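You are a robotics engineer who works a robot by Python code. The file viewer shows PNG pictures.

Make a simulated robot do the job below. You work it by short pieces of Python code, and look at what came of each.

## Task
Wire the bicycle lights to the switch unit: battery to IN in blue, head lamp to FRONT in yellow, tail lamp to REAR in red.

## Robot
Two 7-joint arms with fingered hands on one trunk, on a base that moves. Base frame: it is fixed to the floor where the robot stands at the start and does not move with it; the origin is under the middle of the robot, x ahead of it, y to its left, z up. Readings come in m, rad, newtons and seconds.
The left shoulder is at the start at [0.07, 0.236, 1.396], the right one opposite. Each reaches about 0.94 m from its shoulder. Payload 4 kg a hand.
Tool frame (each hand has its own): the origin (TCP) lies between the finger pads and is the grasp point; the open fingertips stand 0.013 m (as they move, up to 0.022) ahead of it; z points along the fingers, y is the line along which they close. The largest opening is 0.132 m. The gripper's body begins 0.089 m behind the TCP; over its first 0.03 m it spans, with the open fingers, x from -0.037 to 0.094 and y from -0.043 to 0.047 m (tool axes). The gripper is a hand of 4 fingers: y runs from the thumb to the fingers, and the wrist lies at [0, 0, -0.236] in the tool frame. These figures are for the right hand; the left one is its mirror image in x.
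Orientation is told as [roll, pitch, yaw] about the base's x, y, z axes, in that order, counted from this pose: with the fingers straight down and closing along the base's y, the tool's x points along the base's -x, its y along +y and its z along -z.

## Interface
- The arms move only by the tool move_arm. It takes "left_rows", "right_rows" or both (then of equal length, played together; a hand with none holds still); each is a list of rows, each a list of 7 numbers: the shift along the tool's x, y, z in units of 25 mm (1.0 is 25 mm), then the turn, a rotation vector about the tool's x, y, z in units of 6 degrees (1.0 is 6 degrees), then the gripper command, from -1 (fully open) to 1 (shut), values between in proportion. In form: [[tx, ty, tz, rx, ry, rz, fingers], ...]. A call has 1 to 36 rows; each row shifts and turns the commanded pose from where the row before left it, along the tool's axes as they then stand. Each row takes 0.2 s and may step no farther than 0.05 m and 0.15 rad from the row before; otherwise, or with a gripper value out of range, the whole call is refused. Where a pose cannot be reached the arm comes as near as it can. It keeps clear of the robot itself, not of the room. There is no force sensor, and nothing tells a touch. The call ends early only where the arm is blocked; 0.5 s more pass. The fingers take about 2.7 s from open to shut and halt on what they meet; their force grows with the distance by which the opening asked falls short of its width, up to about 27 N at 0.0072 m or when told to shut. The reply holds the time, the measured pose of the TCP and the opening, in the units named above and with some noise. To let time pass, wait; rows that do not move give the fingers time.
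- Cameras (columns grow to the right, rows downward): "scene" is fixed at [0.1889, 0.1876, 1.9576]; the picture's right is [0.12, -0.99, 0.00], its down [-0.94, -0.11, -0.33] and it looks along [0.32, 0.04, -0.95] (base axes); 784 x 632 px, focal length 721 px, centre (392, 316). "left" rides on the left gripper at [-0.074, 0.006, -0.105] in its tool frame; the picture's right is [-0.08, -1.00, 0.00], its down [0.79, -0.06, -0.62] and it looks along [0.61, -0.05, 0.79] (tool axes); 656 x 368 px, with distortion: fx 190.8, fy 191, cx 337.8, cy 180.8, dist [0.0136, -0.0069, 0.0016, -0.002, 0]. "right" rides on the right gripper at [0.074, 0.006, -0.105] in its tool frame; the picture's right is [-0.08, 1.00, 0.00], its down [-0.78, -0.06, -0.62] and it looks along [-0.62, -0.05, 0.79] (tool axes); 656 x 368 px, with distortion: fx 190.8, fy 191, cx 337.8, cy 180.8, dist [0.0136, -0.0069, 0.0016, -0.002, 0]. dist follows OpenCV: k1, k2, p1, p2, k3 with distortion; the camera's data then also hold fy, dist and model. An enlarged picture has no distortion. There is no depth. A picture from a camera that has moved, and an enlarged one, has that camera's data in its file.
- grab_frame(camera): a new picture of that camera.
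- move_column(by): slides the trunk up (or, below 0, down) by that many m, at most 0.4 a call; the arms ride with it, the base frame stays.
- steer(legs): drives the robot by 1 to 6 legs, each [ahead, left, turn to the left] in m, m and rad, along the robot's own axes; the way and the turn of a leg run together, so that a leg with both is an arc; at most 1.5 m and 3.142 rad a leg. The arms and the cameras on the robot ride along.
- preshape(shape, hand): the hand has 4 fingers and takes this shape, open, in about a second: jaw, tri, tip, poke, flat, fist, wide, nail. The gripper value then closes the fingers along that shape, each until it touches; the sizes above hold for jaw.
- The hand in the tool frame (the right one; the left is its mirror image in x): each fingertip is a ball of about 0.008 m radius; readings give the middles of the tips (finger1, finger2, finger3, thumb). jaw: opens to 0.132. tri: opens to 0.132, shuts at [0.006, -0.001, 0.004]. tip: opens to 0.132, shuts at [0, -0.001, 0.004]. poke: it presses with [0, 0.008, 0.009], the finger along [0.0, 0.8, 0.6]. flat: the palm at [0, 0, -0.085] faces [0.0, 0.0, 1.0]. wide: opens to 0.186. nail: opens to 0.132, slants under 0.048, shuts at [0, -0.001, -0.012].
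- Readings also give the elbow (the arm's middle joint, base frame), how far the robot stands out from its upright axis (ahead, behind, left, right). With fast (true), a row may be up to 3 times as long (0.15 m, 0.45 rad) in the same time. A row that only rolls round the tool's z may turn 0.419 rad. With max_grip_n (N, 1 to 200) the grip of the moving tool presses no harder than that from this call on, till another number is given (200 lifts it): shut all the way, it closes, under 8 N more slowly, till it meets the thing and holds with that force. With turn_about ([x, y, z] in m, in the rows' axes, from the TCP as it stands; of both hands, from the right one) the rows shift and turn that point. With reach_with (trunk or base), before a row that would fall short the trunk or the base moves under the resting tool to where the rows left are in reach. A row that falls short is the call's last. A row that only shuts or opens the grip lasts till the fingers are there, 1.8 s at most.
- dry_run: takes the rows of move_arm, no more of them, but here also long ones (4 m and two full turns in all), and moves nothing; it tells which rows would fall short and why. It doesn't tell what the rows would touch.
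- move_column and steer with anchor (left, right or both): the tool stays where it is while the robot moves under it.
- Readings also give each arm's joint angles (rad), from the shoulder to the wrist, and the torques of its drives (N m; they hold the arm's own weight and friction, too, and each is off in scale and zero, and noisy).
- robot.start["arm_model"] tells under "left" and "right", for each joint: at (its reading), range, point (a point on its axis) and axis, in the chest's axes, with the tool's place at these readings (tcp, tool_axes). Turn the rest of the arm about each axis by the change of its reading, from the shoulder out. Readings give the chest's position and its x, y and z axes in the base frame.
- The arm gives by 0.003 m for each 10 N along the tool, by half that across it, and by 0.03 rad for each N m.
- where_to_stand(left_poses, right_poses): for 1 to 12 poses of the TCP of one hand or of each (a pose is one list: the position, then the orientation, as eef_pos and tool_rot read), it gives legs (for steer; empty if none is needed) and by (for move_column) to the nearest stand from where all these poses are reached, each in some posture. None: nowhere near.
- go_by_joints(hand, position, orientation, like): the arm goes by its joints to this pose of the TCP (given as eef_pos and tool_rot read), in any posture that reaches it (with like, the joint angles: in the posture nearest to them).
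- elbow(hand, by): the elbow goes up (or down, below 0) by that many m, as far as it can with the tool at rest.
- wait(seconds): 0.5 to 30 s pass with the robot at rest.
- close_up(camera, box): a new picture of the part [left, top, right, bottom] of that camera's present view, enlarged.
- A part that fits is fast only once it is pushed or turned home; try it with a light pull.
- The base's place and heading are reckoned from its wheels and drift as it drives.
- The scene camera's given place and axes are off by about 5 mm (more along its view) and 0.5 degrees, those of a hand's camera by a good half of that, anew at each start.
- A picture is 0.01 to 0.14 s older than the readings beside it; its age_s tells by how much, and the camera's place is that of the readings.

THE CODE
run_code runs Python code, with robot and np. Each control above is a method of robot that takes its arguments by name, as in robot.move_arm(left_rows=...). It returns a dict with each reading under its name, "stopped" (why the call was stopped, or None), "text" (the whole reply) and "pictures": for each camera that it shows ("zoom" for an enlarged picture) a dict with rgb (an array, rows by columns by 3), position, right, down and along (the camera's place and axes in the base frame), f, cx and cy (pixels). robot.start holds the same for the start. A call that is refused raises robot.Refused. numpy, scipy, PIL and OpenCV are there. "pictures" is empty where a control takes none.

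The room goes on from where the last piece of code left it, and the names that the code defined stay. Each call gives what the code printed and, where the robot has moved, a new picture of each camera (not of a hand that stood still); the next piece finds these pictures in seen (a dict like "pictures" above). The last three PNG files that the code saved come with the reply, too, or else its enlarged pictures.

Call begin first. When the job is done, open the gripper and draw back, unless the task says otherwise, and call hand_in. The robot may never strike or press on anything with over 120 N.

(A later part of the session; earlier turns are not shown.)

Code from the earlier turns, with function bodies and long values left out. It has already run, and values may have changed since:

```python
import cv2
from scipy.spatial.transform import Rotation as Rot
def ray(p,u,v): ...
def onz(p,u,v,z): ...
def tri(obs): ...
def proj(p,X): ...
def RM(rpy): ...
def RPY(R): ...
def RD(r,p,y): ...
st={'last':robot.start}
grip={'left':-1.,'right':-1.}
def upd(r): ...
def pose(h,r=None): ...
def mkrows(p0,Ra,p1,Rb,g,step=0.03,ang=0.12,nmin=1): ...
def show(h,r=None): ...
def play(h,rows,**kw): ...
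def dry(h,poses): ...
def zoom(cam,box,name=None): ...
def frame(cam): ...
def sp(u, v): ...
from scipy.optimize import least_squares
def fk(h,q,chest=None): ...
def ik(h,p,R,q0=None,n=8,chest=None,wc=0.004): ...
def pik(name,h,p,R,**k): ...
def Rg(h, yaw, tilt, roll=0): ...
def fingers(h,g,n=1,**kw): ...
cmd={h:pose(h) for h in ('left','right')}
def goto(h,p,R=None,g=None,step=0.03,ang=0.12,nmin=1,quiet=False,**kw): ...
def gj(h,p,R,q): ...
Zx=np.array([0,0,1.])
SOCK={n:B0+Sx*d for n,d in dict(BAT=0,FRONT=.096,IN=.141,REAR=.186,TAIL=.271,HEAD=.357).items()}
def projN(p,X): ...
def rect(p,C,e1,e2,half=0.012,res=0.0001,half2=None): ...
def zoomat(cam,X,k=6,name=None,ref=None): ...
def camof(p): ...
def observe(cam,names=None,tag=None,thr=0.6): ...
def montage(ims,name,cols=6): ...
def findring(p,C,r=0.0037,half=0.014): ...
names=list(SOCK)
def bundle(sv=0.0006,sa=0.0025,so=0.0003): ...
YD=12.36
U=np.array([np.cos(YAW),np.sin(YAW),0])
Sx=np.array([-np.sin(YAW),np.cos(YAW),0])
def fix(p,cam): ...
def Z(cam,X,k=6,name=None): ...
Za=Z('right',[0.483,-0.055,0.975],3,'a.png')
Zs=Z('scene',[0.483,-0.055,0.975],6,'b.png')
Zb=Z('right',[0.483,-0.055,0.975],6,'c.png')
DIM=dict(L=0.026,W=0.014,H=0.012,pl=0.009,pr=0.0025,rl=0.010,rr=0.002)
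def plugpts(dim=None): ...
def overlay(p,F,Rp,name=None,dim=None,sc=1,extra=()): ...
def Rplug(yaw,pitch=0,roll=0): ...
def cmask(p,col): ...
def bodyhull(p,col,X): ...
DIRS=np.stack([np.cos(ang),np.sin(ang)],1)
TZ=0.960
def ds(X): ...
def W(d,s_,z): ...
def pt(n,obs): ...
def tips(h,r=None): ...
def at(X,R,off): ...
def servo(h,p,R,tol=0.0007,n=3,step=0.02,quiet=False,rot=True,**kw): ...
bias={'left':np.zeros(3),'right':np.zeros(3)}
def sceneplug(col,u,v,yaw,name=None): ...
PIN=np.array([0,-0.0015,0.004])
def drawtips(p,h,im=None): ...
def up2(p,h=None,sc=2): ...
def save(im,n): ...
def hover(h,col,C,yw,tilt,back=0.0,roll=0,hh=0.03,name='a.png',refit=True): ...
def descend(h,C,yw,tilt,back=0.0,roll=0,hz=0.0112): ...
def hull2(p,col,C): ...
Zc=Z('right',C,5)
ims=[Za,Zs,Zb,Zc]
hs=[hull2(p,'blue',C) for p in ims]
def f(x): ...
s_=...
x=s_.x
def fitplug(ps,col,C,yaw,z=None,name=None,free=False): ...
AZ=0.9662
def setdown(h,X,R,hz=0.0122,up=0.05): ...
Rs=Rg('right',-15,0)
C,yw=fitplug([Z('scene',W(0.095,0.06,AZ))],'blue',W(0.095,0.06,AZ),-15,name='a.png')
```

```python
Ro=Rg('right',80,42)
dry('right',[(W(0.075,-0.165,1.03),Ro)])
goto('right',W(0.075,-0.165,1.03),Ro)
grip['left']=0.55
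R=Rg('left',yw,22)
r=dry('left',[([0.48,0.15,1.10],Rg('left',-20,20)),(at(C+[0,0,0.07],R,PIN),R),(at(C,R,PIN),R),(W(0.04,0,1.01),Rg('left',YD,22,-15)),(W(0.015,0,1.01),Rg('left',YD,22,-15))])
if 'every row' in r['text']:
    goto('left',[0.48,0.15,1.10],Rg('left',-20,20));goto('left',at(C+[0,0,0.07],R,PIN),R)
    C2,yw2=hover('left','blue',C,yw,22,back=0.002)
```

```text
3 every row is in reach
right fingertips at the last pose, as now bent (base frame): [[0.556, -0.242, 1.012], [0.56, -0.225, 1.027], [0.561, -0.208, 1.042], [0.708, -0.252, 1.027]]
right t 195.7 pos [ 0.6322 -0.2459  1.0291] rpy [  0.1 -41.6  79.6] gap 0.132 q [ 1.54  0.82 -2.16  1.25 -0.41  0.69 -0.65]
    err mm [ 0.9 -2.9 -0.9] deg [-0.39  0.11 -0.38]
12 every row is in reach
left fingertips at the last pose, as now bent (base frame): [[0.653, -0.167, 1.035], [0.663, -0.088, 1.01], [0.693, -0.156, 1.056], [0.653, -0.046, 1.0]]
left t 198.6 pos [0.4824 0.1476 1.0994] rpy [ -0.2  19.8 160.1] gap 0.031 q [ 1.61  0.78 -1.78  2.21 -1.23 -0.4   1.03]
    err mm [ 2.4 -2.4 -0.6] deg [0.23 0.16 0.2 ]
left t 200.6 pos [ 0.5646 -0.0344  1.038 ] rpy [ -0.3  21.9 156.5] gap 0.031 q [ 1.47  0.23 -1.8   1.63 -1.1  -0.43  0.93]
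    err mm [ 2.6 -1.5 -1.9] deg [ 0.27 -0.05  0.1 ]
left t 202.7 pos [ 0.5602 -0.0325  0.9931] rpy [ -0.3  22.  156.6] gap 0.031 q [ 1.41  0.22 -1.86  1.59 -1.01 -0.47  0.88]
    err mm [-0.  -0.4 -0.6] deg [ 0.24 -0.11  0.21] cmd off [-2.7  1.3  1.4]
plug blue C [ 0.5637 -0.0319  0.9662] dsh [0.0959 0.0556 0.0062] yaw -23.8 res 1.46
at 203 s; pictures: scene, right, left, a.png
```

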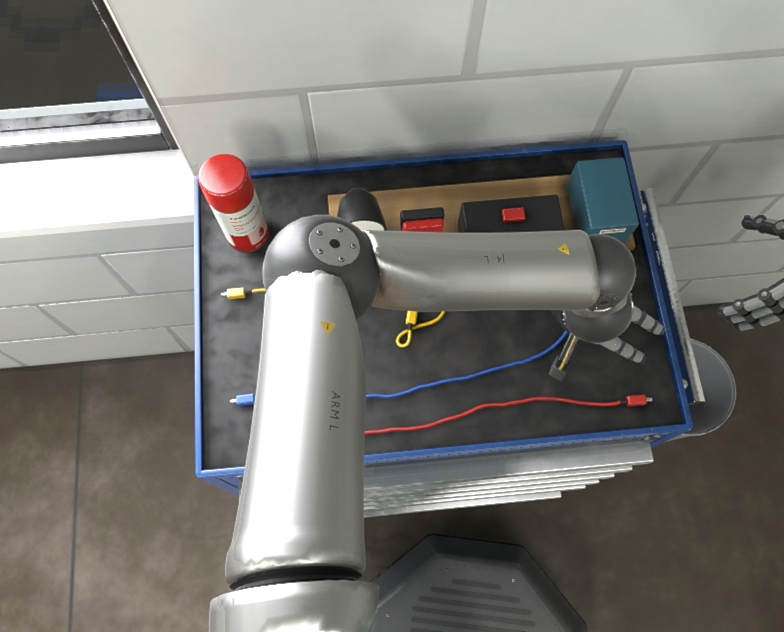

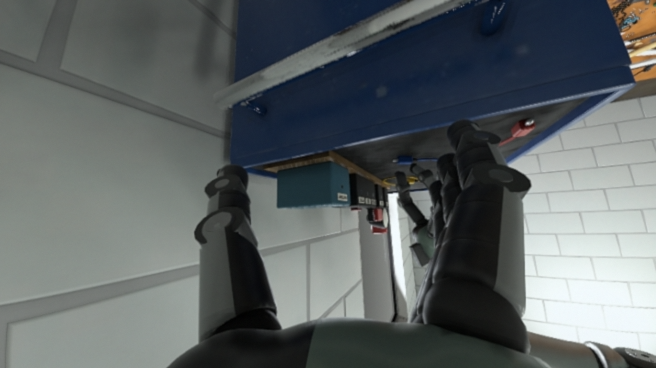

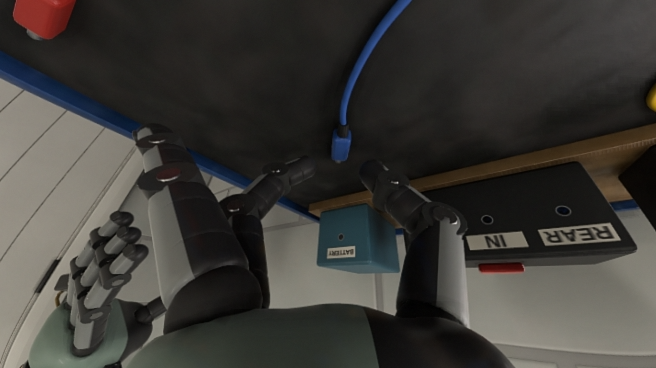

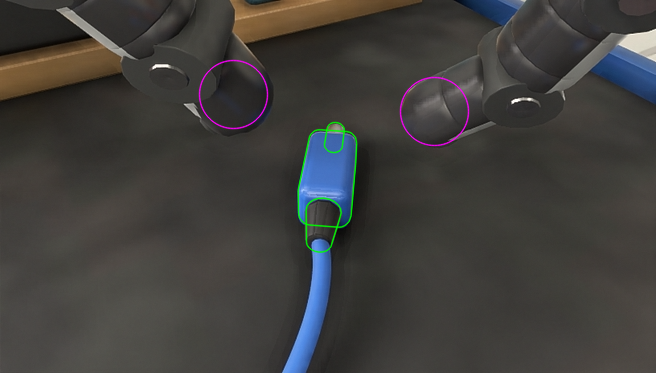

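```python
C=(C+C2)/2;yw=(yw+yw2)/2
descend('left',C,yw,22,back=0.002,hz=0.0100)
save(up2(Z('right',C,6)),'a.png')
fingers('left',1,n=2,max_grip_n=10)
goto('left',cmd['left'][0]+[0,0,0.025],step=0.006)
fingers('left',1,n=3,max_grip_n=200)
save(up2(Z('left',pose('left')[0],4),'left',1),'b.png')
save(up2(Z('right',pose('left')[0],6)),'c.png')
```

```text
left t 206.0 pos [ 0.5608 -0.0315  0.9737] rpy [ -0.3  22.2 156.6] gap 0.0316 q [ 1.38  0.21 -1.87  1.55 -0.96 -0.49  0.84]
  pinch at [0.0965 0.057  0.01  ] want [0.0974 0.0567 0.01  ] tips h [np.float64(0.0141), np.float64(0.0093), np.float64(0.0336), np.float64(0.011)]
left t 206.9 pos [ 0.5605 -0.0296  0.9745] rpy [ -0.8  22.3 156.6] gap 0.0151 q [ 1.38  0.21 -1.87  1.55 -0.97 -0.49  0.85]
  tips [[-0.0232, 0.0988, -0.0097], [-0.0002, 0.0138, 0.0049], [0.0239, 0.1031, -0.0124], [0.0003, -0.0186, 0.0038]]
left t 208.4 pos [ 0.5604 -0.0327  0.9985] rpy [ -0.2  22.1 156.6] gap 0.0088 q [ 1.42  0.22 -1.86  1.59 -1.01 -0.47  0.89]
    err mm [ 3.5 -2.2 -1.7] deg [ 0.12 -0.12  0.32]
left t 209.2 pos [ 0.5605 -0.0326  0.9982] rpy [ -0.3  22.1 156.6] gap 0.0084 q [ 1.42  0.22 -1.86  1.59 -1.01 -0.47  0.89]
  tips [[-0.0226, 0.0802, 0.0027], [-0.0001, 0.0093, 0.0052], [0.0231, 0.0802, 0.0033], [0.0002, -0.0146, 0.0036]]
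at 209 s; pictures: scene, left, a.png, b.png, c.png
```

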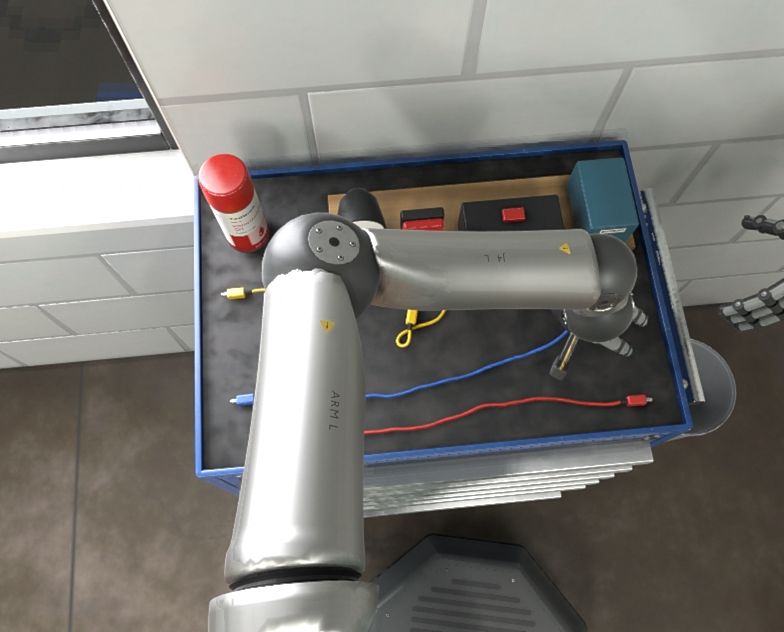

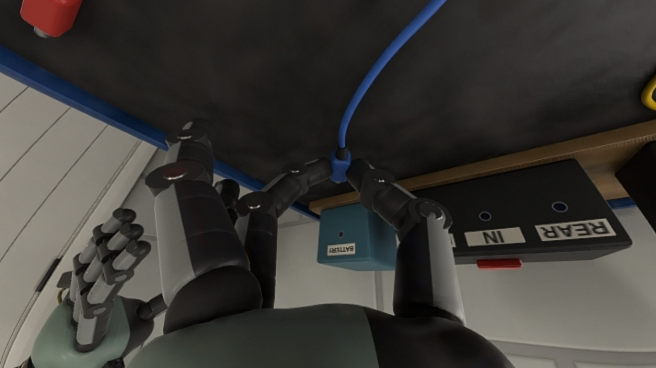

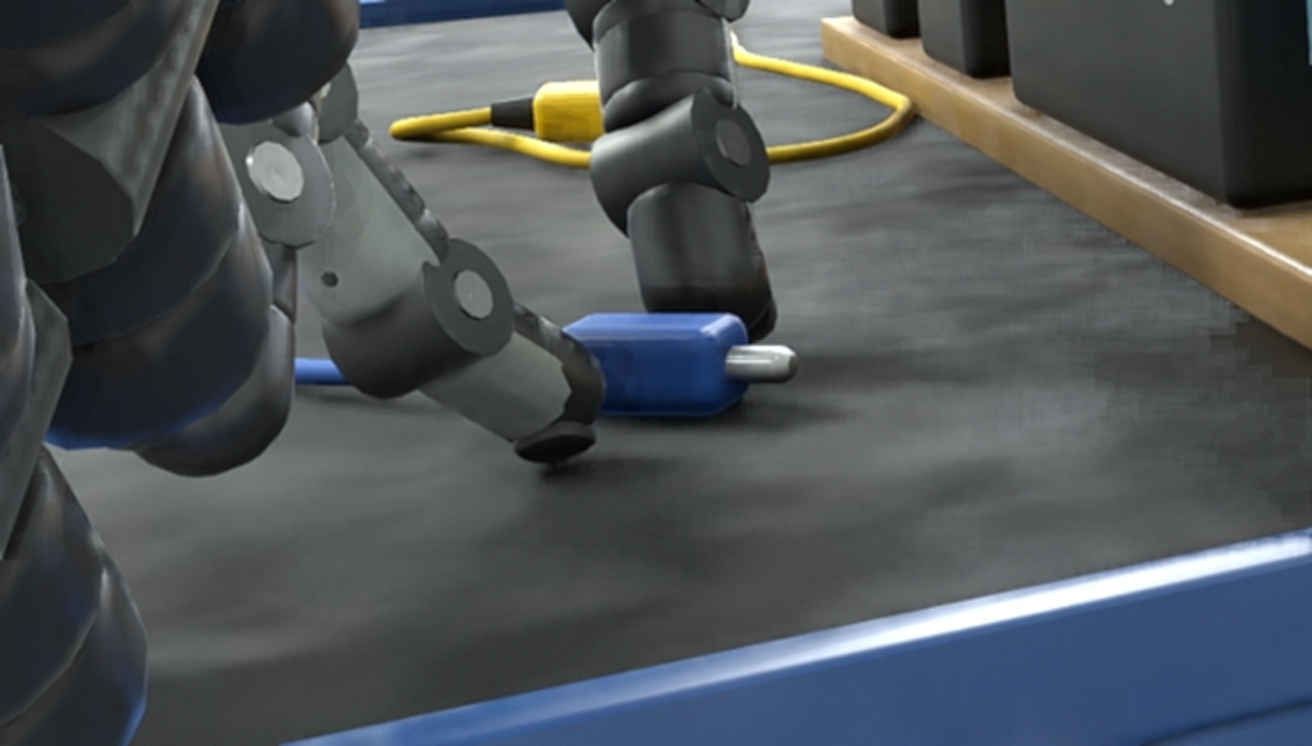

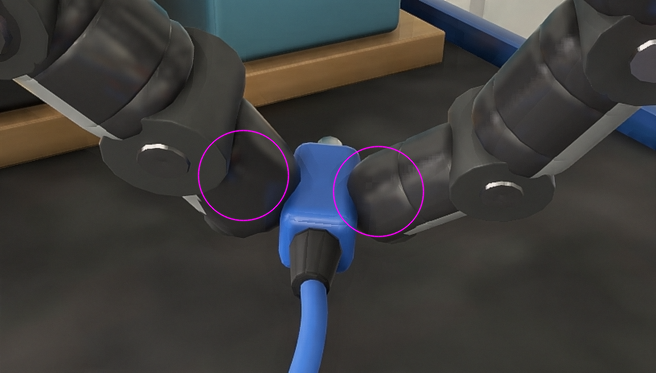

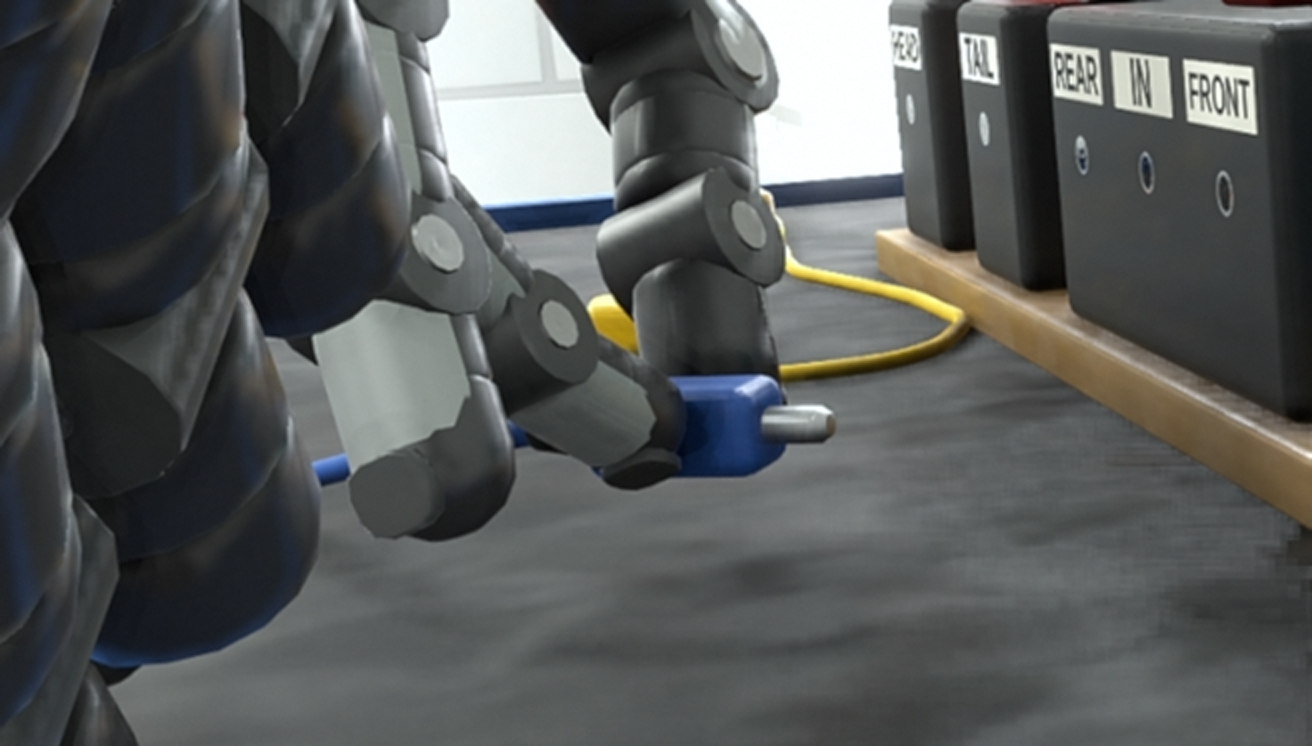

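```python
def anchor(cam,socks):
    # camera pose correction from the socket rings seen now
    ref=frame(cam);fr=fix(ref,cam);obs=[];H,W_=ref['rgb'].shape[:2]
    for n in socks:
        u,v=proj(fr,SOCK[n])
        if not(20<u<W_-20 and 15<v<H-15): continue
        p=fix(zoomat(cam,SOCK[n],ref=fr),cam);mx,X,rr,im=findring(p,SOCK[n],half=0.009)
        if mx>0.68: obs.append((n,X,mx))
    o,R=camof(fr)
    def f(x):
        Rr=Rot.from_rotvec(x[3:]).as_matrix();res=[]
        for n,X,mx in obs:
            d=Rr@(X-o);e=SOCK[n]-o-x[:3];L=np.linalg.norm(e);res.append((d/np.linalg.norm(d)*L-e)/(0.00012+L*0.0003))
        return np.concatenate(res+[x[:3]/0.0007,x[3:]/0.003])
    x=least_squares(f,np.zeros(6),x_scale=0.001).x
    print('  anchor',cam,[(n,round(m,2)) for n,X,m in obs],(x*1000).round(1))
    return x
def ZA(cam,X,k,x):
    p=Z(cam,X,k);Rr=Rot.from_rotvec(x[3:]).as_matrix()
    p['position']=p['position']+x[:3]
    for a in ('right','down','along'): p[a]=Rr@p[a]
    return p
HELD={}
def heldpose(h):
    P,R=pose(h);f_,r_=HELD[h];return P+R@f_,R@r_
def sethold(h,F,Rp):
    P,R=pose(h);HELD[h]=(R.T@(F-P),R.T@Rp)
def ypr(Rp):
    e=Rot.from_matrix(Rp).as_euler('ZYX',degrees=True);return np.array([e[0],-e[1],e[2]])
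def fitheld(h,col,views,F0,R0_,clicks=()):
    # views: (picture, mode) mode 'all' or 'front'; clicks: (picture, x along plug, u, v)
    B=plugpts()[0];data=[]
    for p,mode in views:
        hl=hull2(p,col,F0-R0_[:,0]*(0.013 if mode=='all' else 0.004))
        a=projN(p,F0+R0_[:,0]*0.01)-projN(p,F0);a/=np.linalg.norm(a)
        sel=np.ones(48,bool) if mode=='all' else DIRS@a>0.05
        data.append((p,(hl@DIRS.T).max(0)+0.3,sel,np.linalg.norm(F0-p['position'])/p['f']))
    def un(x): return F0+x[:3],R0_@Rot.from_rotvec(x[3:]*20).as_matrix()
    def f(x):
        F,Rp=un(x);b=B@Rp.T+F;res=[((projN(p,b)@DIRS.T).max(0)-s)[sel]*m/0.0003*0.5 for p,s,sel,m in data]
        for p,xx,u,v in clicks: res.append((projN(p,F+Rp[:,0]*xx)-[u,v])*np.linalg.norm(F0-p['position'])/p['f']/0.0003*2)
        return np.concatenate(res+[x[:3]/0.003,x[3:]*20/0.12])
    s_=least_squares(f,np.zeros(6),x_scale=0.001,loss='soft_l1');F,Rp=un(s_.x)
    print('  fit: moved',(s_.x[:3]*1000).round(1),'ypr',ypr(Rp).round(1),'res %.2f'%np.abs(s_.fun).mean())
    return F,Rp
def rel(X,n): X=X-SOCK[n];return (np.array([-X@U,X@Sx,X[2]])*1000).round(1)
def look(h,o,col,n,socks=None,fit=True,ko=6,mo='front'):
    global PH,POB
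    F,Rp=heldpose(h);socks=socks or names
    PH=ZA(h,F-0.004*U,5,anchor(h,socks));POB=ZA(o,(F+SOCK[n])/2-0.008*U,ko,anchor(o,socks))
    if fit:
        F,Rp=fitheld(h,col,[(PH,'all')]+([(POB,mo)] if mo else []),F,Rp);sethold(h,F,Rp)
    report(h,n)
def report(h,n):
    F,Rp=heldpose(h)
    print('  face d,s,z',rel(F,n),'tip',rel(F+Rp[:,0]*0.009,n),'ypr',ypr(Rp).round(1))
    for p,nm in ((PH,'a.png'),(POB,'b.png')):
        im=overlay(p,F,Rp,sc=2,extra=[SOCK[n]]);save(np.ascontiguousarray(im[::-1,::-1] if p['cam']!='scene' else im),nm)
def clk(p,u,v):  # from the doubled, turned picture back to pixels
    H,W_=p['rgb'].shape[:2]
    return (u/2,v/2) if p['cam']=='scene' else (W_-u/2,H-v/2)
def handfor(h,n,d,roll,ds_=0,dz=0):
    f_,r_=HELD[h];Rt=Rplug(YD,0,roll);R=Rt@r_.T
    return SOCK[n]-d*U+ds_*Sx+dz*Zx-R@f_,R
P_,R_=pose('left');sethold('left',P_+R_@PIN+Rplug(yw)[:,0]*0.015-[0,0,0.003],Rplug(yw-2))
p,R=handfor('left','BAT',0.035,-12)
goto('left',p-0.02*U+bias['left'],R,step=0.012,ang=0.08)
servo('left',p,R,step=0.008)
look('left','right','blue','BAT')
```

```text
left t 211.4 pos [ 0.6015 -0.082   1.0169] rpy [  12.3   21.3 -160.4] gap 0.0084 q [ 1.34  0.04 -1.68  1.32 -1.15 -0.57  1.48]
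    err mm [ 4.6 -2.1 -1.4] deg [ 0.34 -0.06  0.38]
left t 213.5 pos [ 0.6191 -0.0777  1.0158] rpy [  12.3   21.4 -160.4] gap 0.0084 q [ 1.34  0.04 -1.68  1.26 -1.12 -0.54  1.42]
    err mm [-0.1 -0.3 -0.5] deg [ 0.37 -0.17  0.32] cmd off [-4.   1.8  1.5]
  anchor left [('BAT', 0.86), ('IN', 0.97), ('REAR', 0.96), ('TAIL', 0.97)] [ 0.8  1.6  0.2  0.  -2.2 -0.6]
  anchor right [('BAT', 0.73), ('FRONT', 0.76)] [-0.6  0.3  0.6  3.  -0.2  2. ]
  fit: moved [ 99.7 -13.8   5.1] ypr [17.8 79.3 20.1] res 26.12
  face d,s,z [-59.3 -34.9   4.6] tip [-61.  -34.8  13.5] ypr [17.8 79.3 20.1]
at 214 s; pictures: scene, left, a.png, b.png
```

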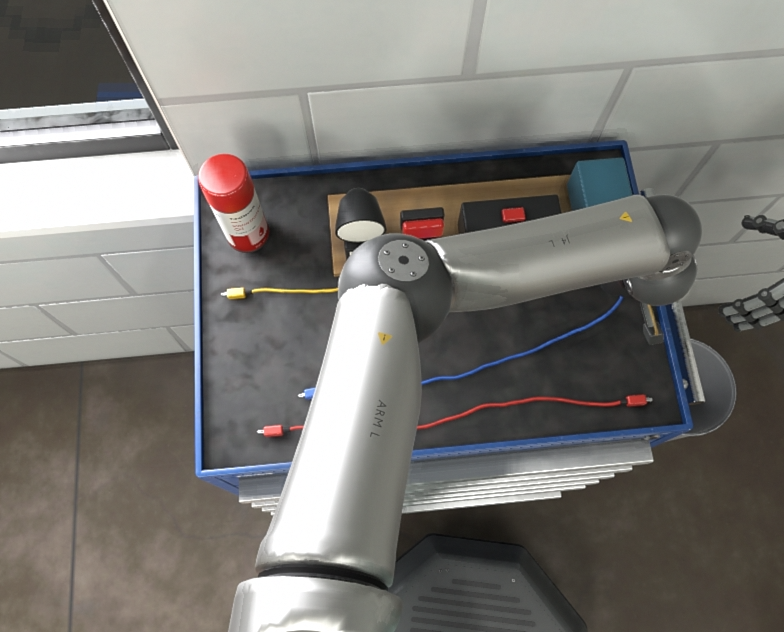

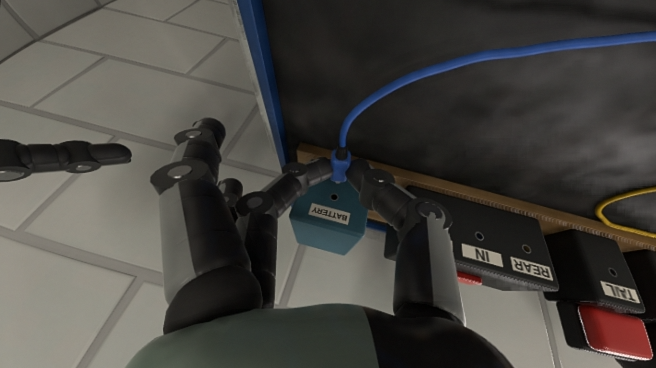

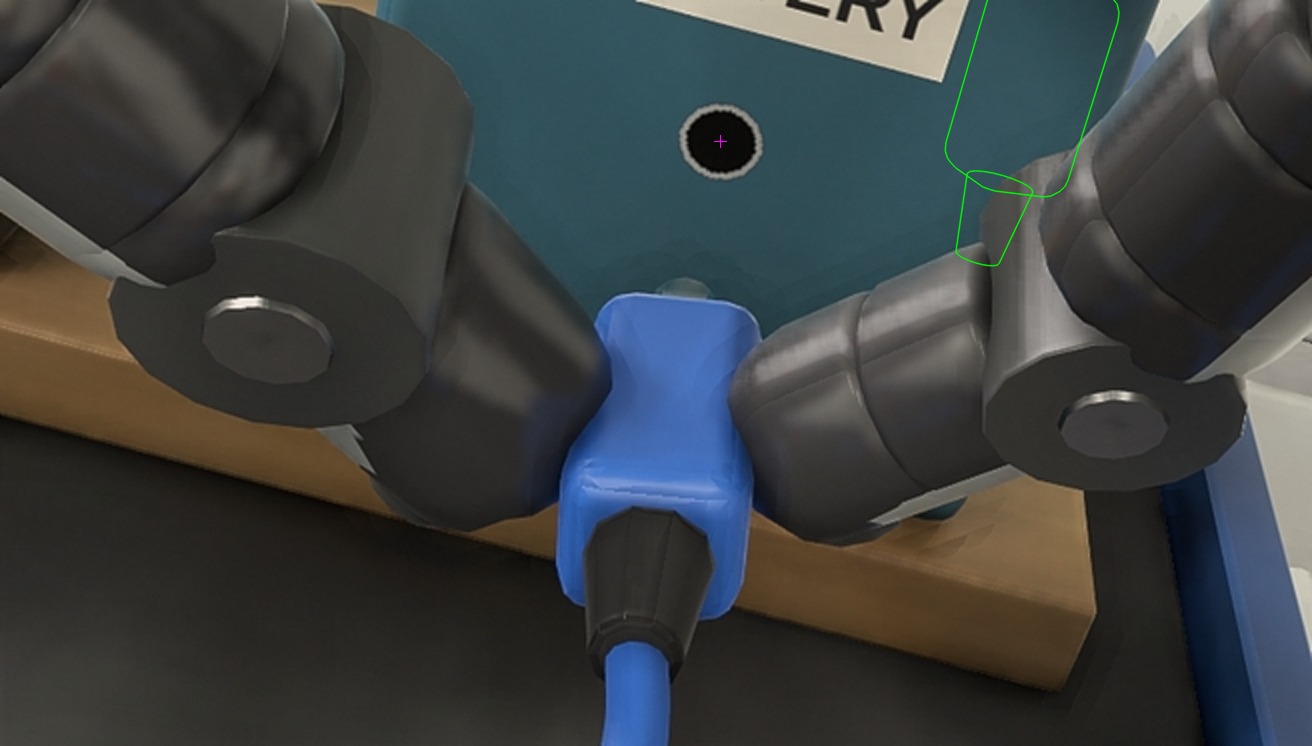

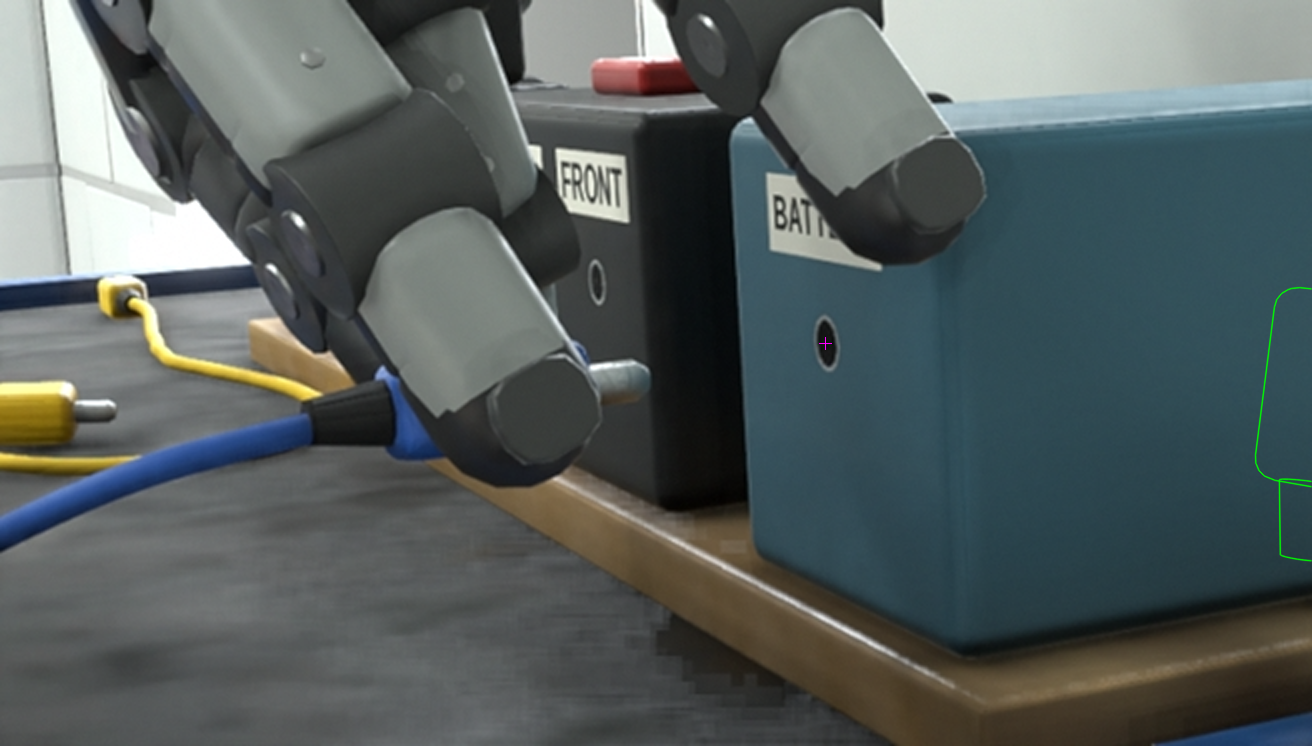

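```python
def cmask(p,col):
    a=p['rgb'].astype(np.float32);r,g,b=a[...,0],a[...,1],a[...,2]
    return {'blue':np.minimum(b-r,(b-g)*1.25),'red':r-np.maximum(g,b),'yellow':(np.minimum(r,g)-b)*0.6}[col]
F0=SOCK['BAT']-0.035*U;R00=Rplug(YD,0,-12)
F,Rp=fitheld('left','blue',[(PH,'all')],F0,R00,clicks=[(POB,0.009,*clk(POB,648,380)),(POB,-0.036,*clk(POB,308,423))])
sethold('left',F,Rp);report('left','BAT')
```

```text
fit: moved [ 0.4 -0.7 -2. ] ypr [ 13.6  -0.8 -26.5] res 1.14
  face d,s,z [34.8 -0.8 -2. ] tip [25.8 -0.6 -2.1] ypr [ 13.6  -0.8 -26.5]
at 214 s; pictures: a.png, b.png
```

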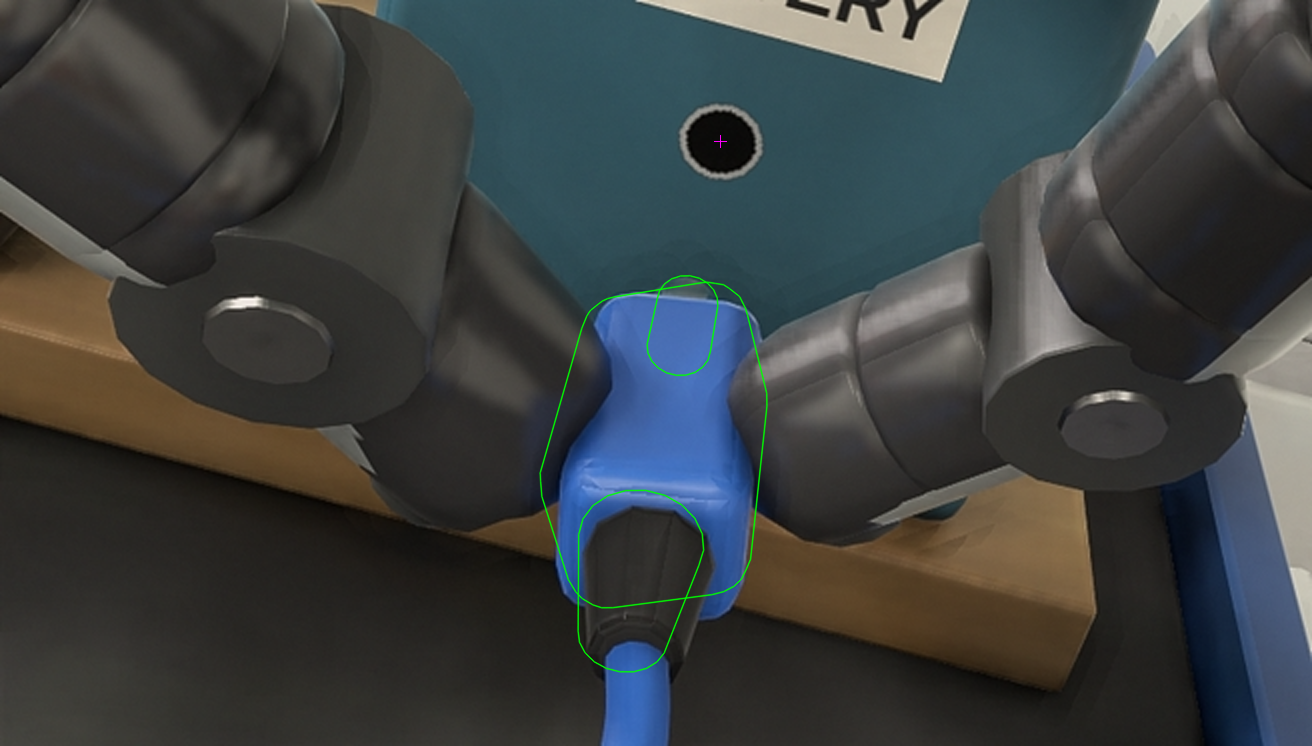

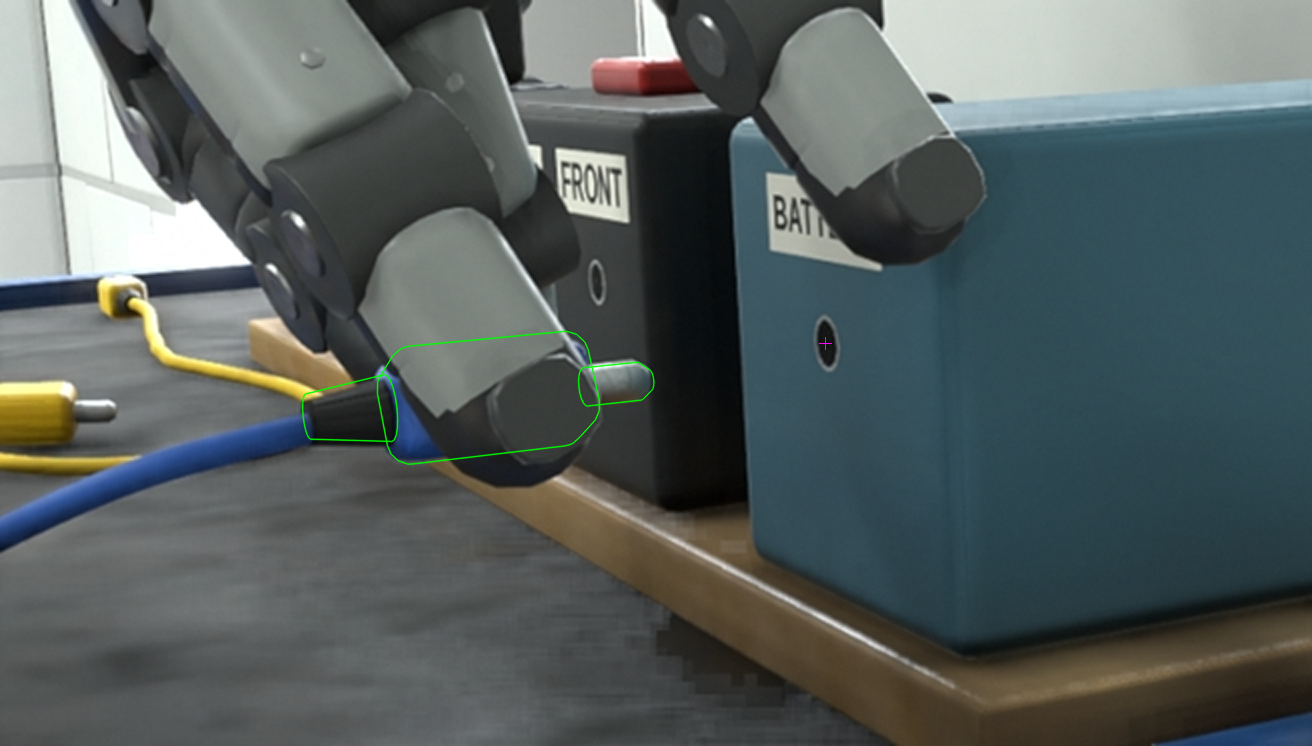

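```python
def hull2(p,col,C,dbg=None):
    a=p['rgb'].astype(np.float32);sat=cmask(p,col)/(a.max(2)+20)
    m=(sat>0.22).astype(np.uint8)
    sc=p['f']/np.linalg.norm(C-p['position']);k=int(sc*0.0065)|1
    core=cv2.morphologyEx(m,cv2.MORPH_OPEN,cv2.getStructuringElement(cv2.MORPH_ELLIPSE,(k,k)))
    n,lab,stt,cen=cv2.connectedComponentsWithStats(core);u,v=projN(p,C)
    j=1+np.argmin(np.hypot(cen[1:,0]-u,cen[1:,1]-v))
    dt=cv2.distanceTransform((lab!=j).astype(np.uint8),cv2.DIST_L2,3)
    mm=(dt<sc*0.011).astype(np.uint8)&cv2.morphologyEx(m,cv2.MORPH_OPEN,np.ones((3,3)))
    n,l2=cv2.connectedComponents(mm);jj=np.bincount(l2[lab==j]).argmax()
    ys,xs=np.nonzero(l2==jj)
    if dbg: save(np.ascontiguousarray((np.dstack([m*255,(l2==jj)*255,core*255]).astype(np.uint8))[::-1,::-1]),dbg)
    return cv2.convexHull(np.stack([xs,ys],1).astype(np.int32))[:,0].astype(float)+0.5
hull2(PH,'blue',F0-0.013*U,'c.png')
F,Rp=fitheld('left','blue',[(PH,'all')],F0,R00,clicks=[(POB,0.009,*clk(POB,646,380)),(POB,-0.036,*clk(POB,310,423)),(PH,-0.036,*clk(PH,636,652))])
sethold('left',F,Rp);report('left','BAT')
```

```text
fit: moved [-0.  -0.7 -2.3] ypr [ 15.4  -0.  -11.6] res 0.57
  face d,s,z [35.2 -0.7 -2.3] tip [26.2 -0.2 -2.3] ypr [ 15.4  -0.  -11.6]
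at 214 s; pictures: c.png, a.png, b.png
```

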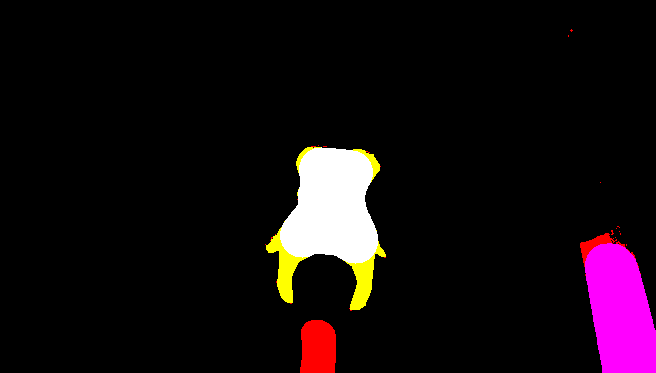

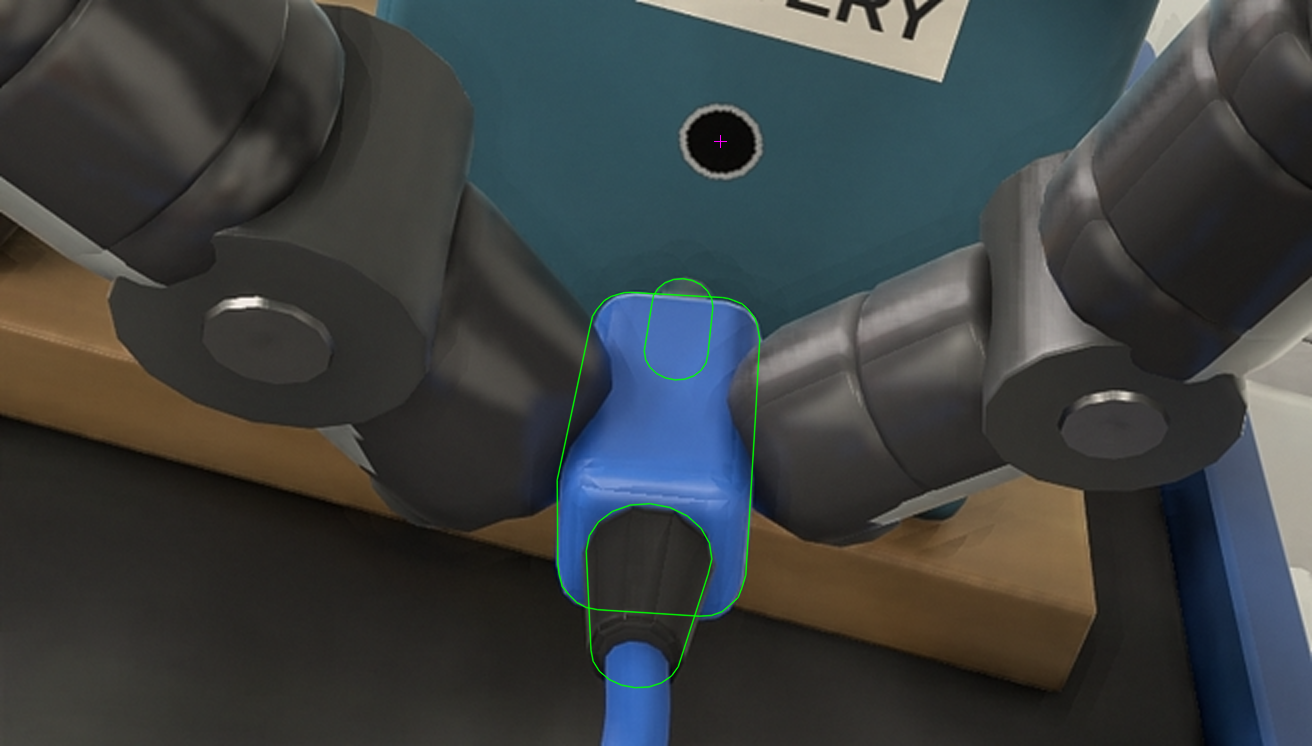

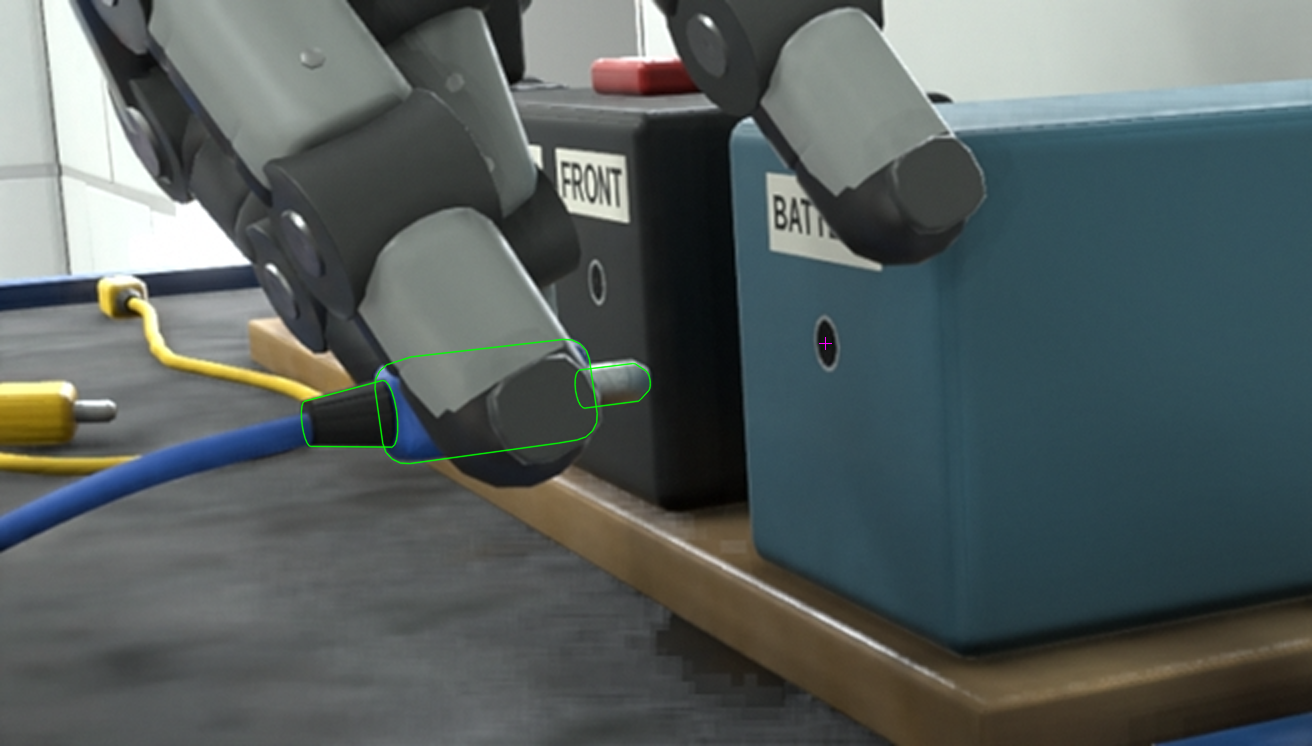

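```python
HC={}
def setcam(h,F,Rp):
    o,R=camof(PH);HC[h]=(R.T@(F-o),R.T@Rp);sethold(h,F,Rp)
def est(h,o,n,col=None,socks=None,obs=True,ko=6):
    global PH,POB
    F,Rp=heldpose(h);socks=socks or names
    PH=ZA(h,F-0.004*U,5,anchor(h,socks))
    oc,R=camof(PH);F,Rp=oc+R@HC[h][0],R@HC[h][1];sethold(h,F,Rp)
    if obs: POB=ZA(o,(F+SOCK[n])/2-0.008*U,ko,anchor(o,socks))
    report(h,n);return F,Rp
def advance(h,n,d,rot=True,dss=0,dz=0,step=0.003,gain=1.0):
    # shift the command so that the pin tip comes onto the socket's axis, the body's face at d
    F,Rp=heldpose(h);P,R=pose(h);T=F+Rp[:,0]*0.009
    dR=np.eye(3)
    if rot:
        ax=np.cross(Rp[:,0],U);dR=Rot.from_rotvec(ax/np.linalg.norm(ax)*np.arcsin(np.linalg.norm(ax))).as_matrix()
    Tt=SOCK[n]-(d-0.009)*U+dss*Sx+dz*Zx
    Pn=Tt+dR@(P-T);dP=Pn-P;dP=(dP@U)*U+gain*(dP-(dP@U)*U)
    goto(h,cmd[h][0]+dP,dR@cmd[h][1],step=step,ang=0.03,nmin=2,quiet=True);show(h)
setcam('left',F,Rp)
advance('left','BAT',0.020)
est('left','right','BAT',obs=False)
advance('left','BAT',0.013,rot=False)
F,Rp=est('left','right','BAT')
```

```text
left t 215.2 pos [ 0.6344 -0.0719  1.0195] rpy [  12.1   21.  -163.6] gap 0.0084 q [ 1.35  0.06 -1.69  1.23 -1.08 -0.49  1.32]
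  anchor left [('BAT', 0.86), ('IN', 0.96), ('REAR', 0.95)] [ 0.2  0.5  0.3  0.5 -1.1  1.2]
  face d,s,z [20.3  0.8 -0.1] tip [11.3  0.8 -0.1] ypr [ 12.4  -0.3 -11.6]
left t 216.0 pos [ 0.6407 -0.0724  1.018 ] rpy [  12.1   21.  -163.6] gap 0.0084 q [ 1.35  0.05 -1.69  1.2  -1.08 -0.48  1.3 ]
  anchor left [('FRONT', 0.75), ('IN', 0.96), ('REAR', 0.95)] [-0.4 -0.   0.  -0.3  0.5  2.2]
  anchor right [('BAT', 0.75)] [-0.5  0.2  0.5  3.1 -0.2  2.9]
  face d,s,z [13.3  0.5 -0.5] tip [ 4.3  0.5 -0.6] ypr [ 12.4  -0.5 -11.5]
at 216 s; pictures: scene, left, a.png, b.png
```

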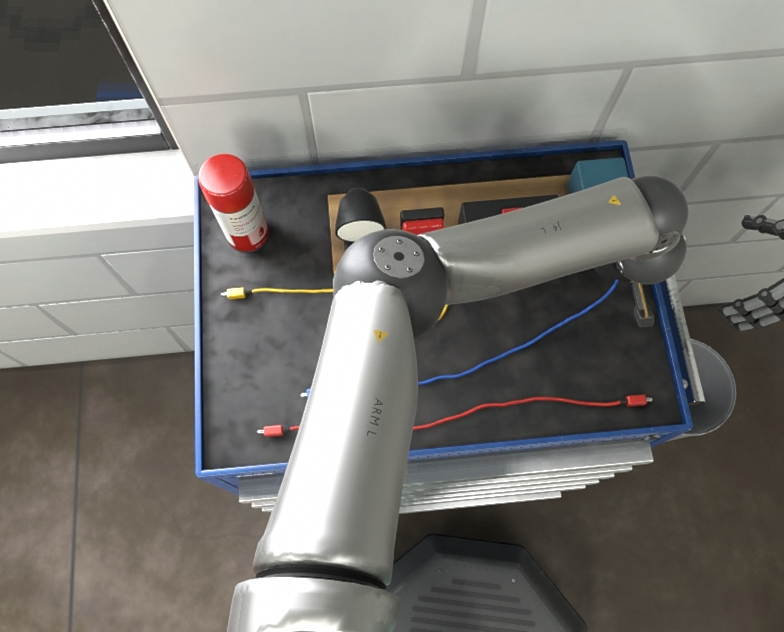

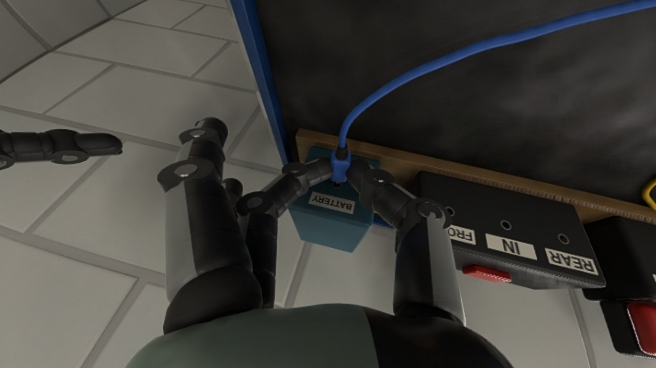

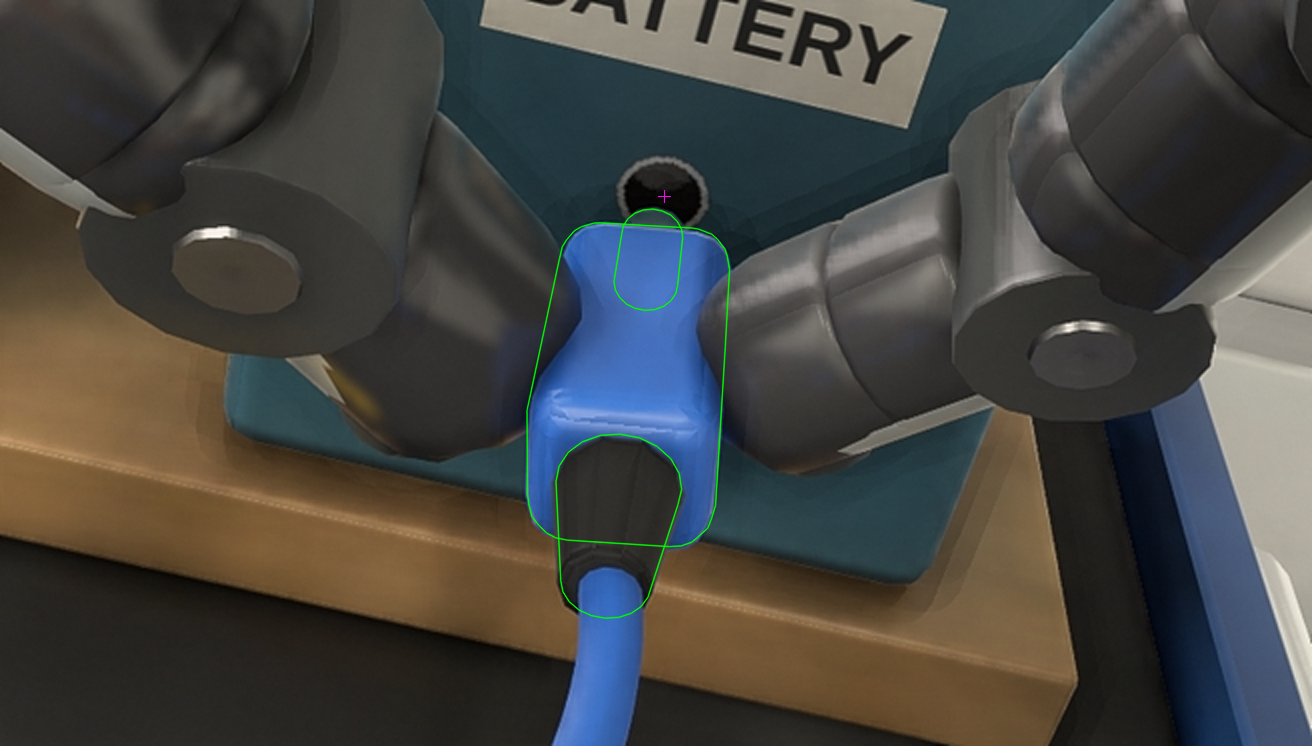

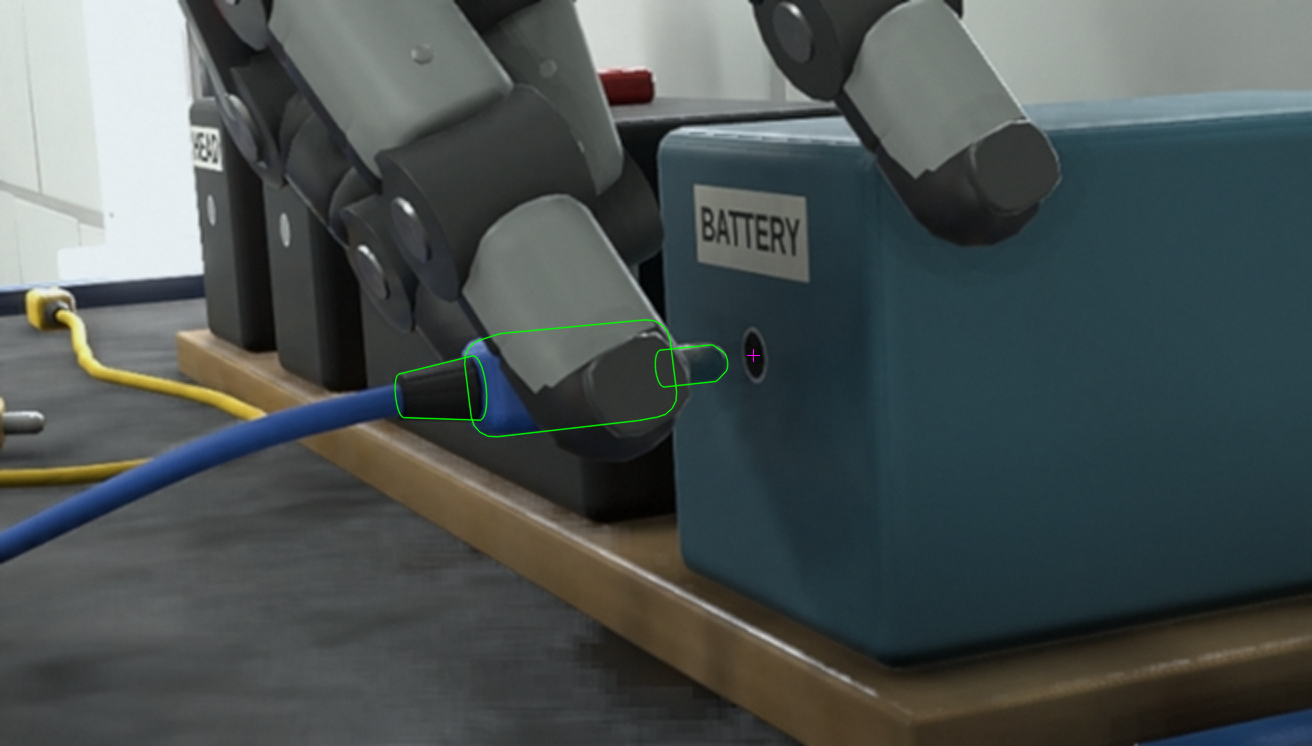

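```python
advance('left','BAT',0.004,rot=False,step=0.002)
print(st['last']['left_joint torques'],(pose('left')[0]-cmd['left'][0])*1000)
F,Rp=est('left','right','BAT')
```

```text
left t 217.5 pos [ 0.6491 -0.0699  1.0194] rpy [  12.1   21.  -163.6] gap 0.0074 q [ 1.36  0.04 -1.69  1.17 -1.07 -0.46  1.27]
[22.87, -1.56, 7.93, 0.26, 0.54, -0.75, -0.05] [ 2.9069 -1.2745 -1.3942]
  anchor left [('FRONT', 0.97), ('IN', 0.97), ('REAR', 0.96)] [-0.2  1.2  0.4  2.  -0.6  1.2]
  anchor right [] [0. 0. 0. 0. 0. 0.]
  face d,s,z [ 4.2 -1.3  0.9] tip [-4.8 -1.3  0.8] ypr [ 12.4  -0.4 -11.4]
at 218 s; pictures: scene, left, a.png, b.png
```

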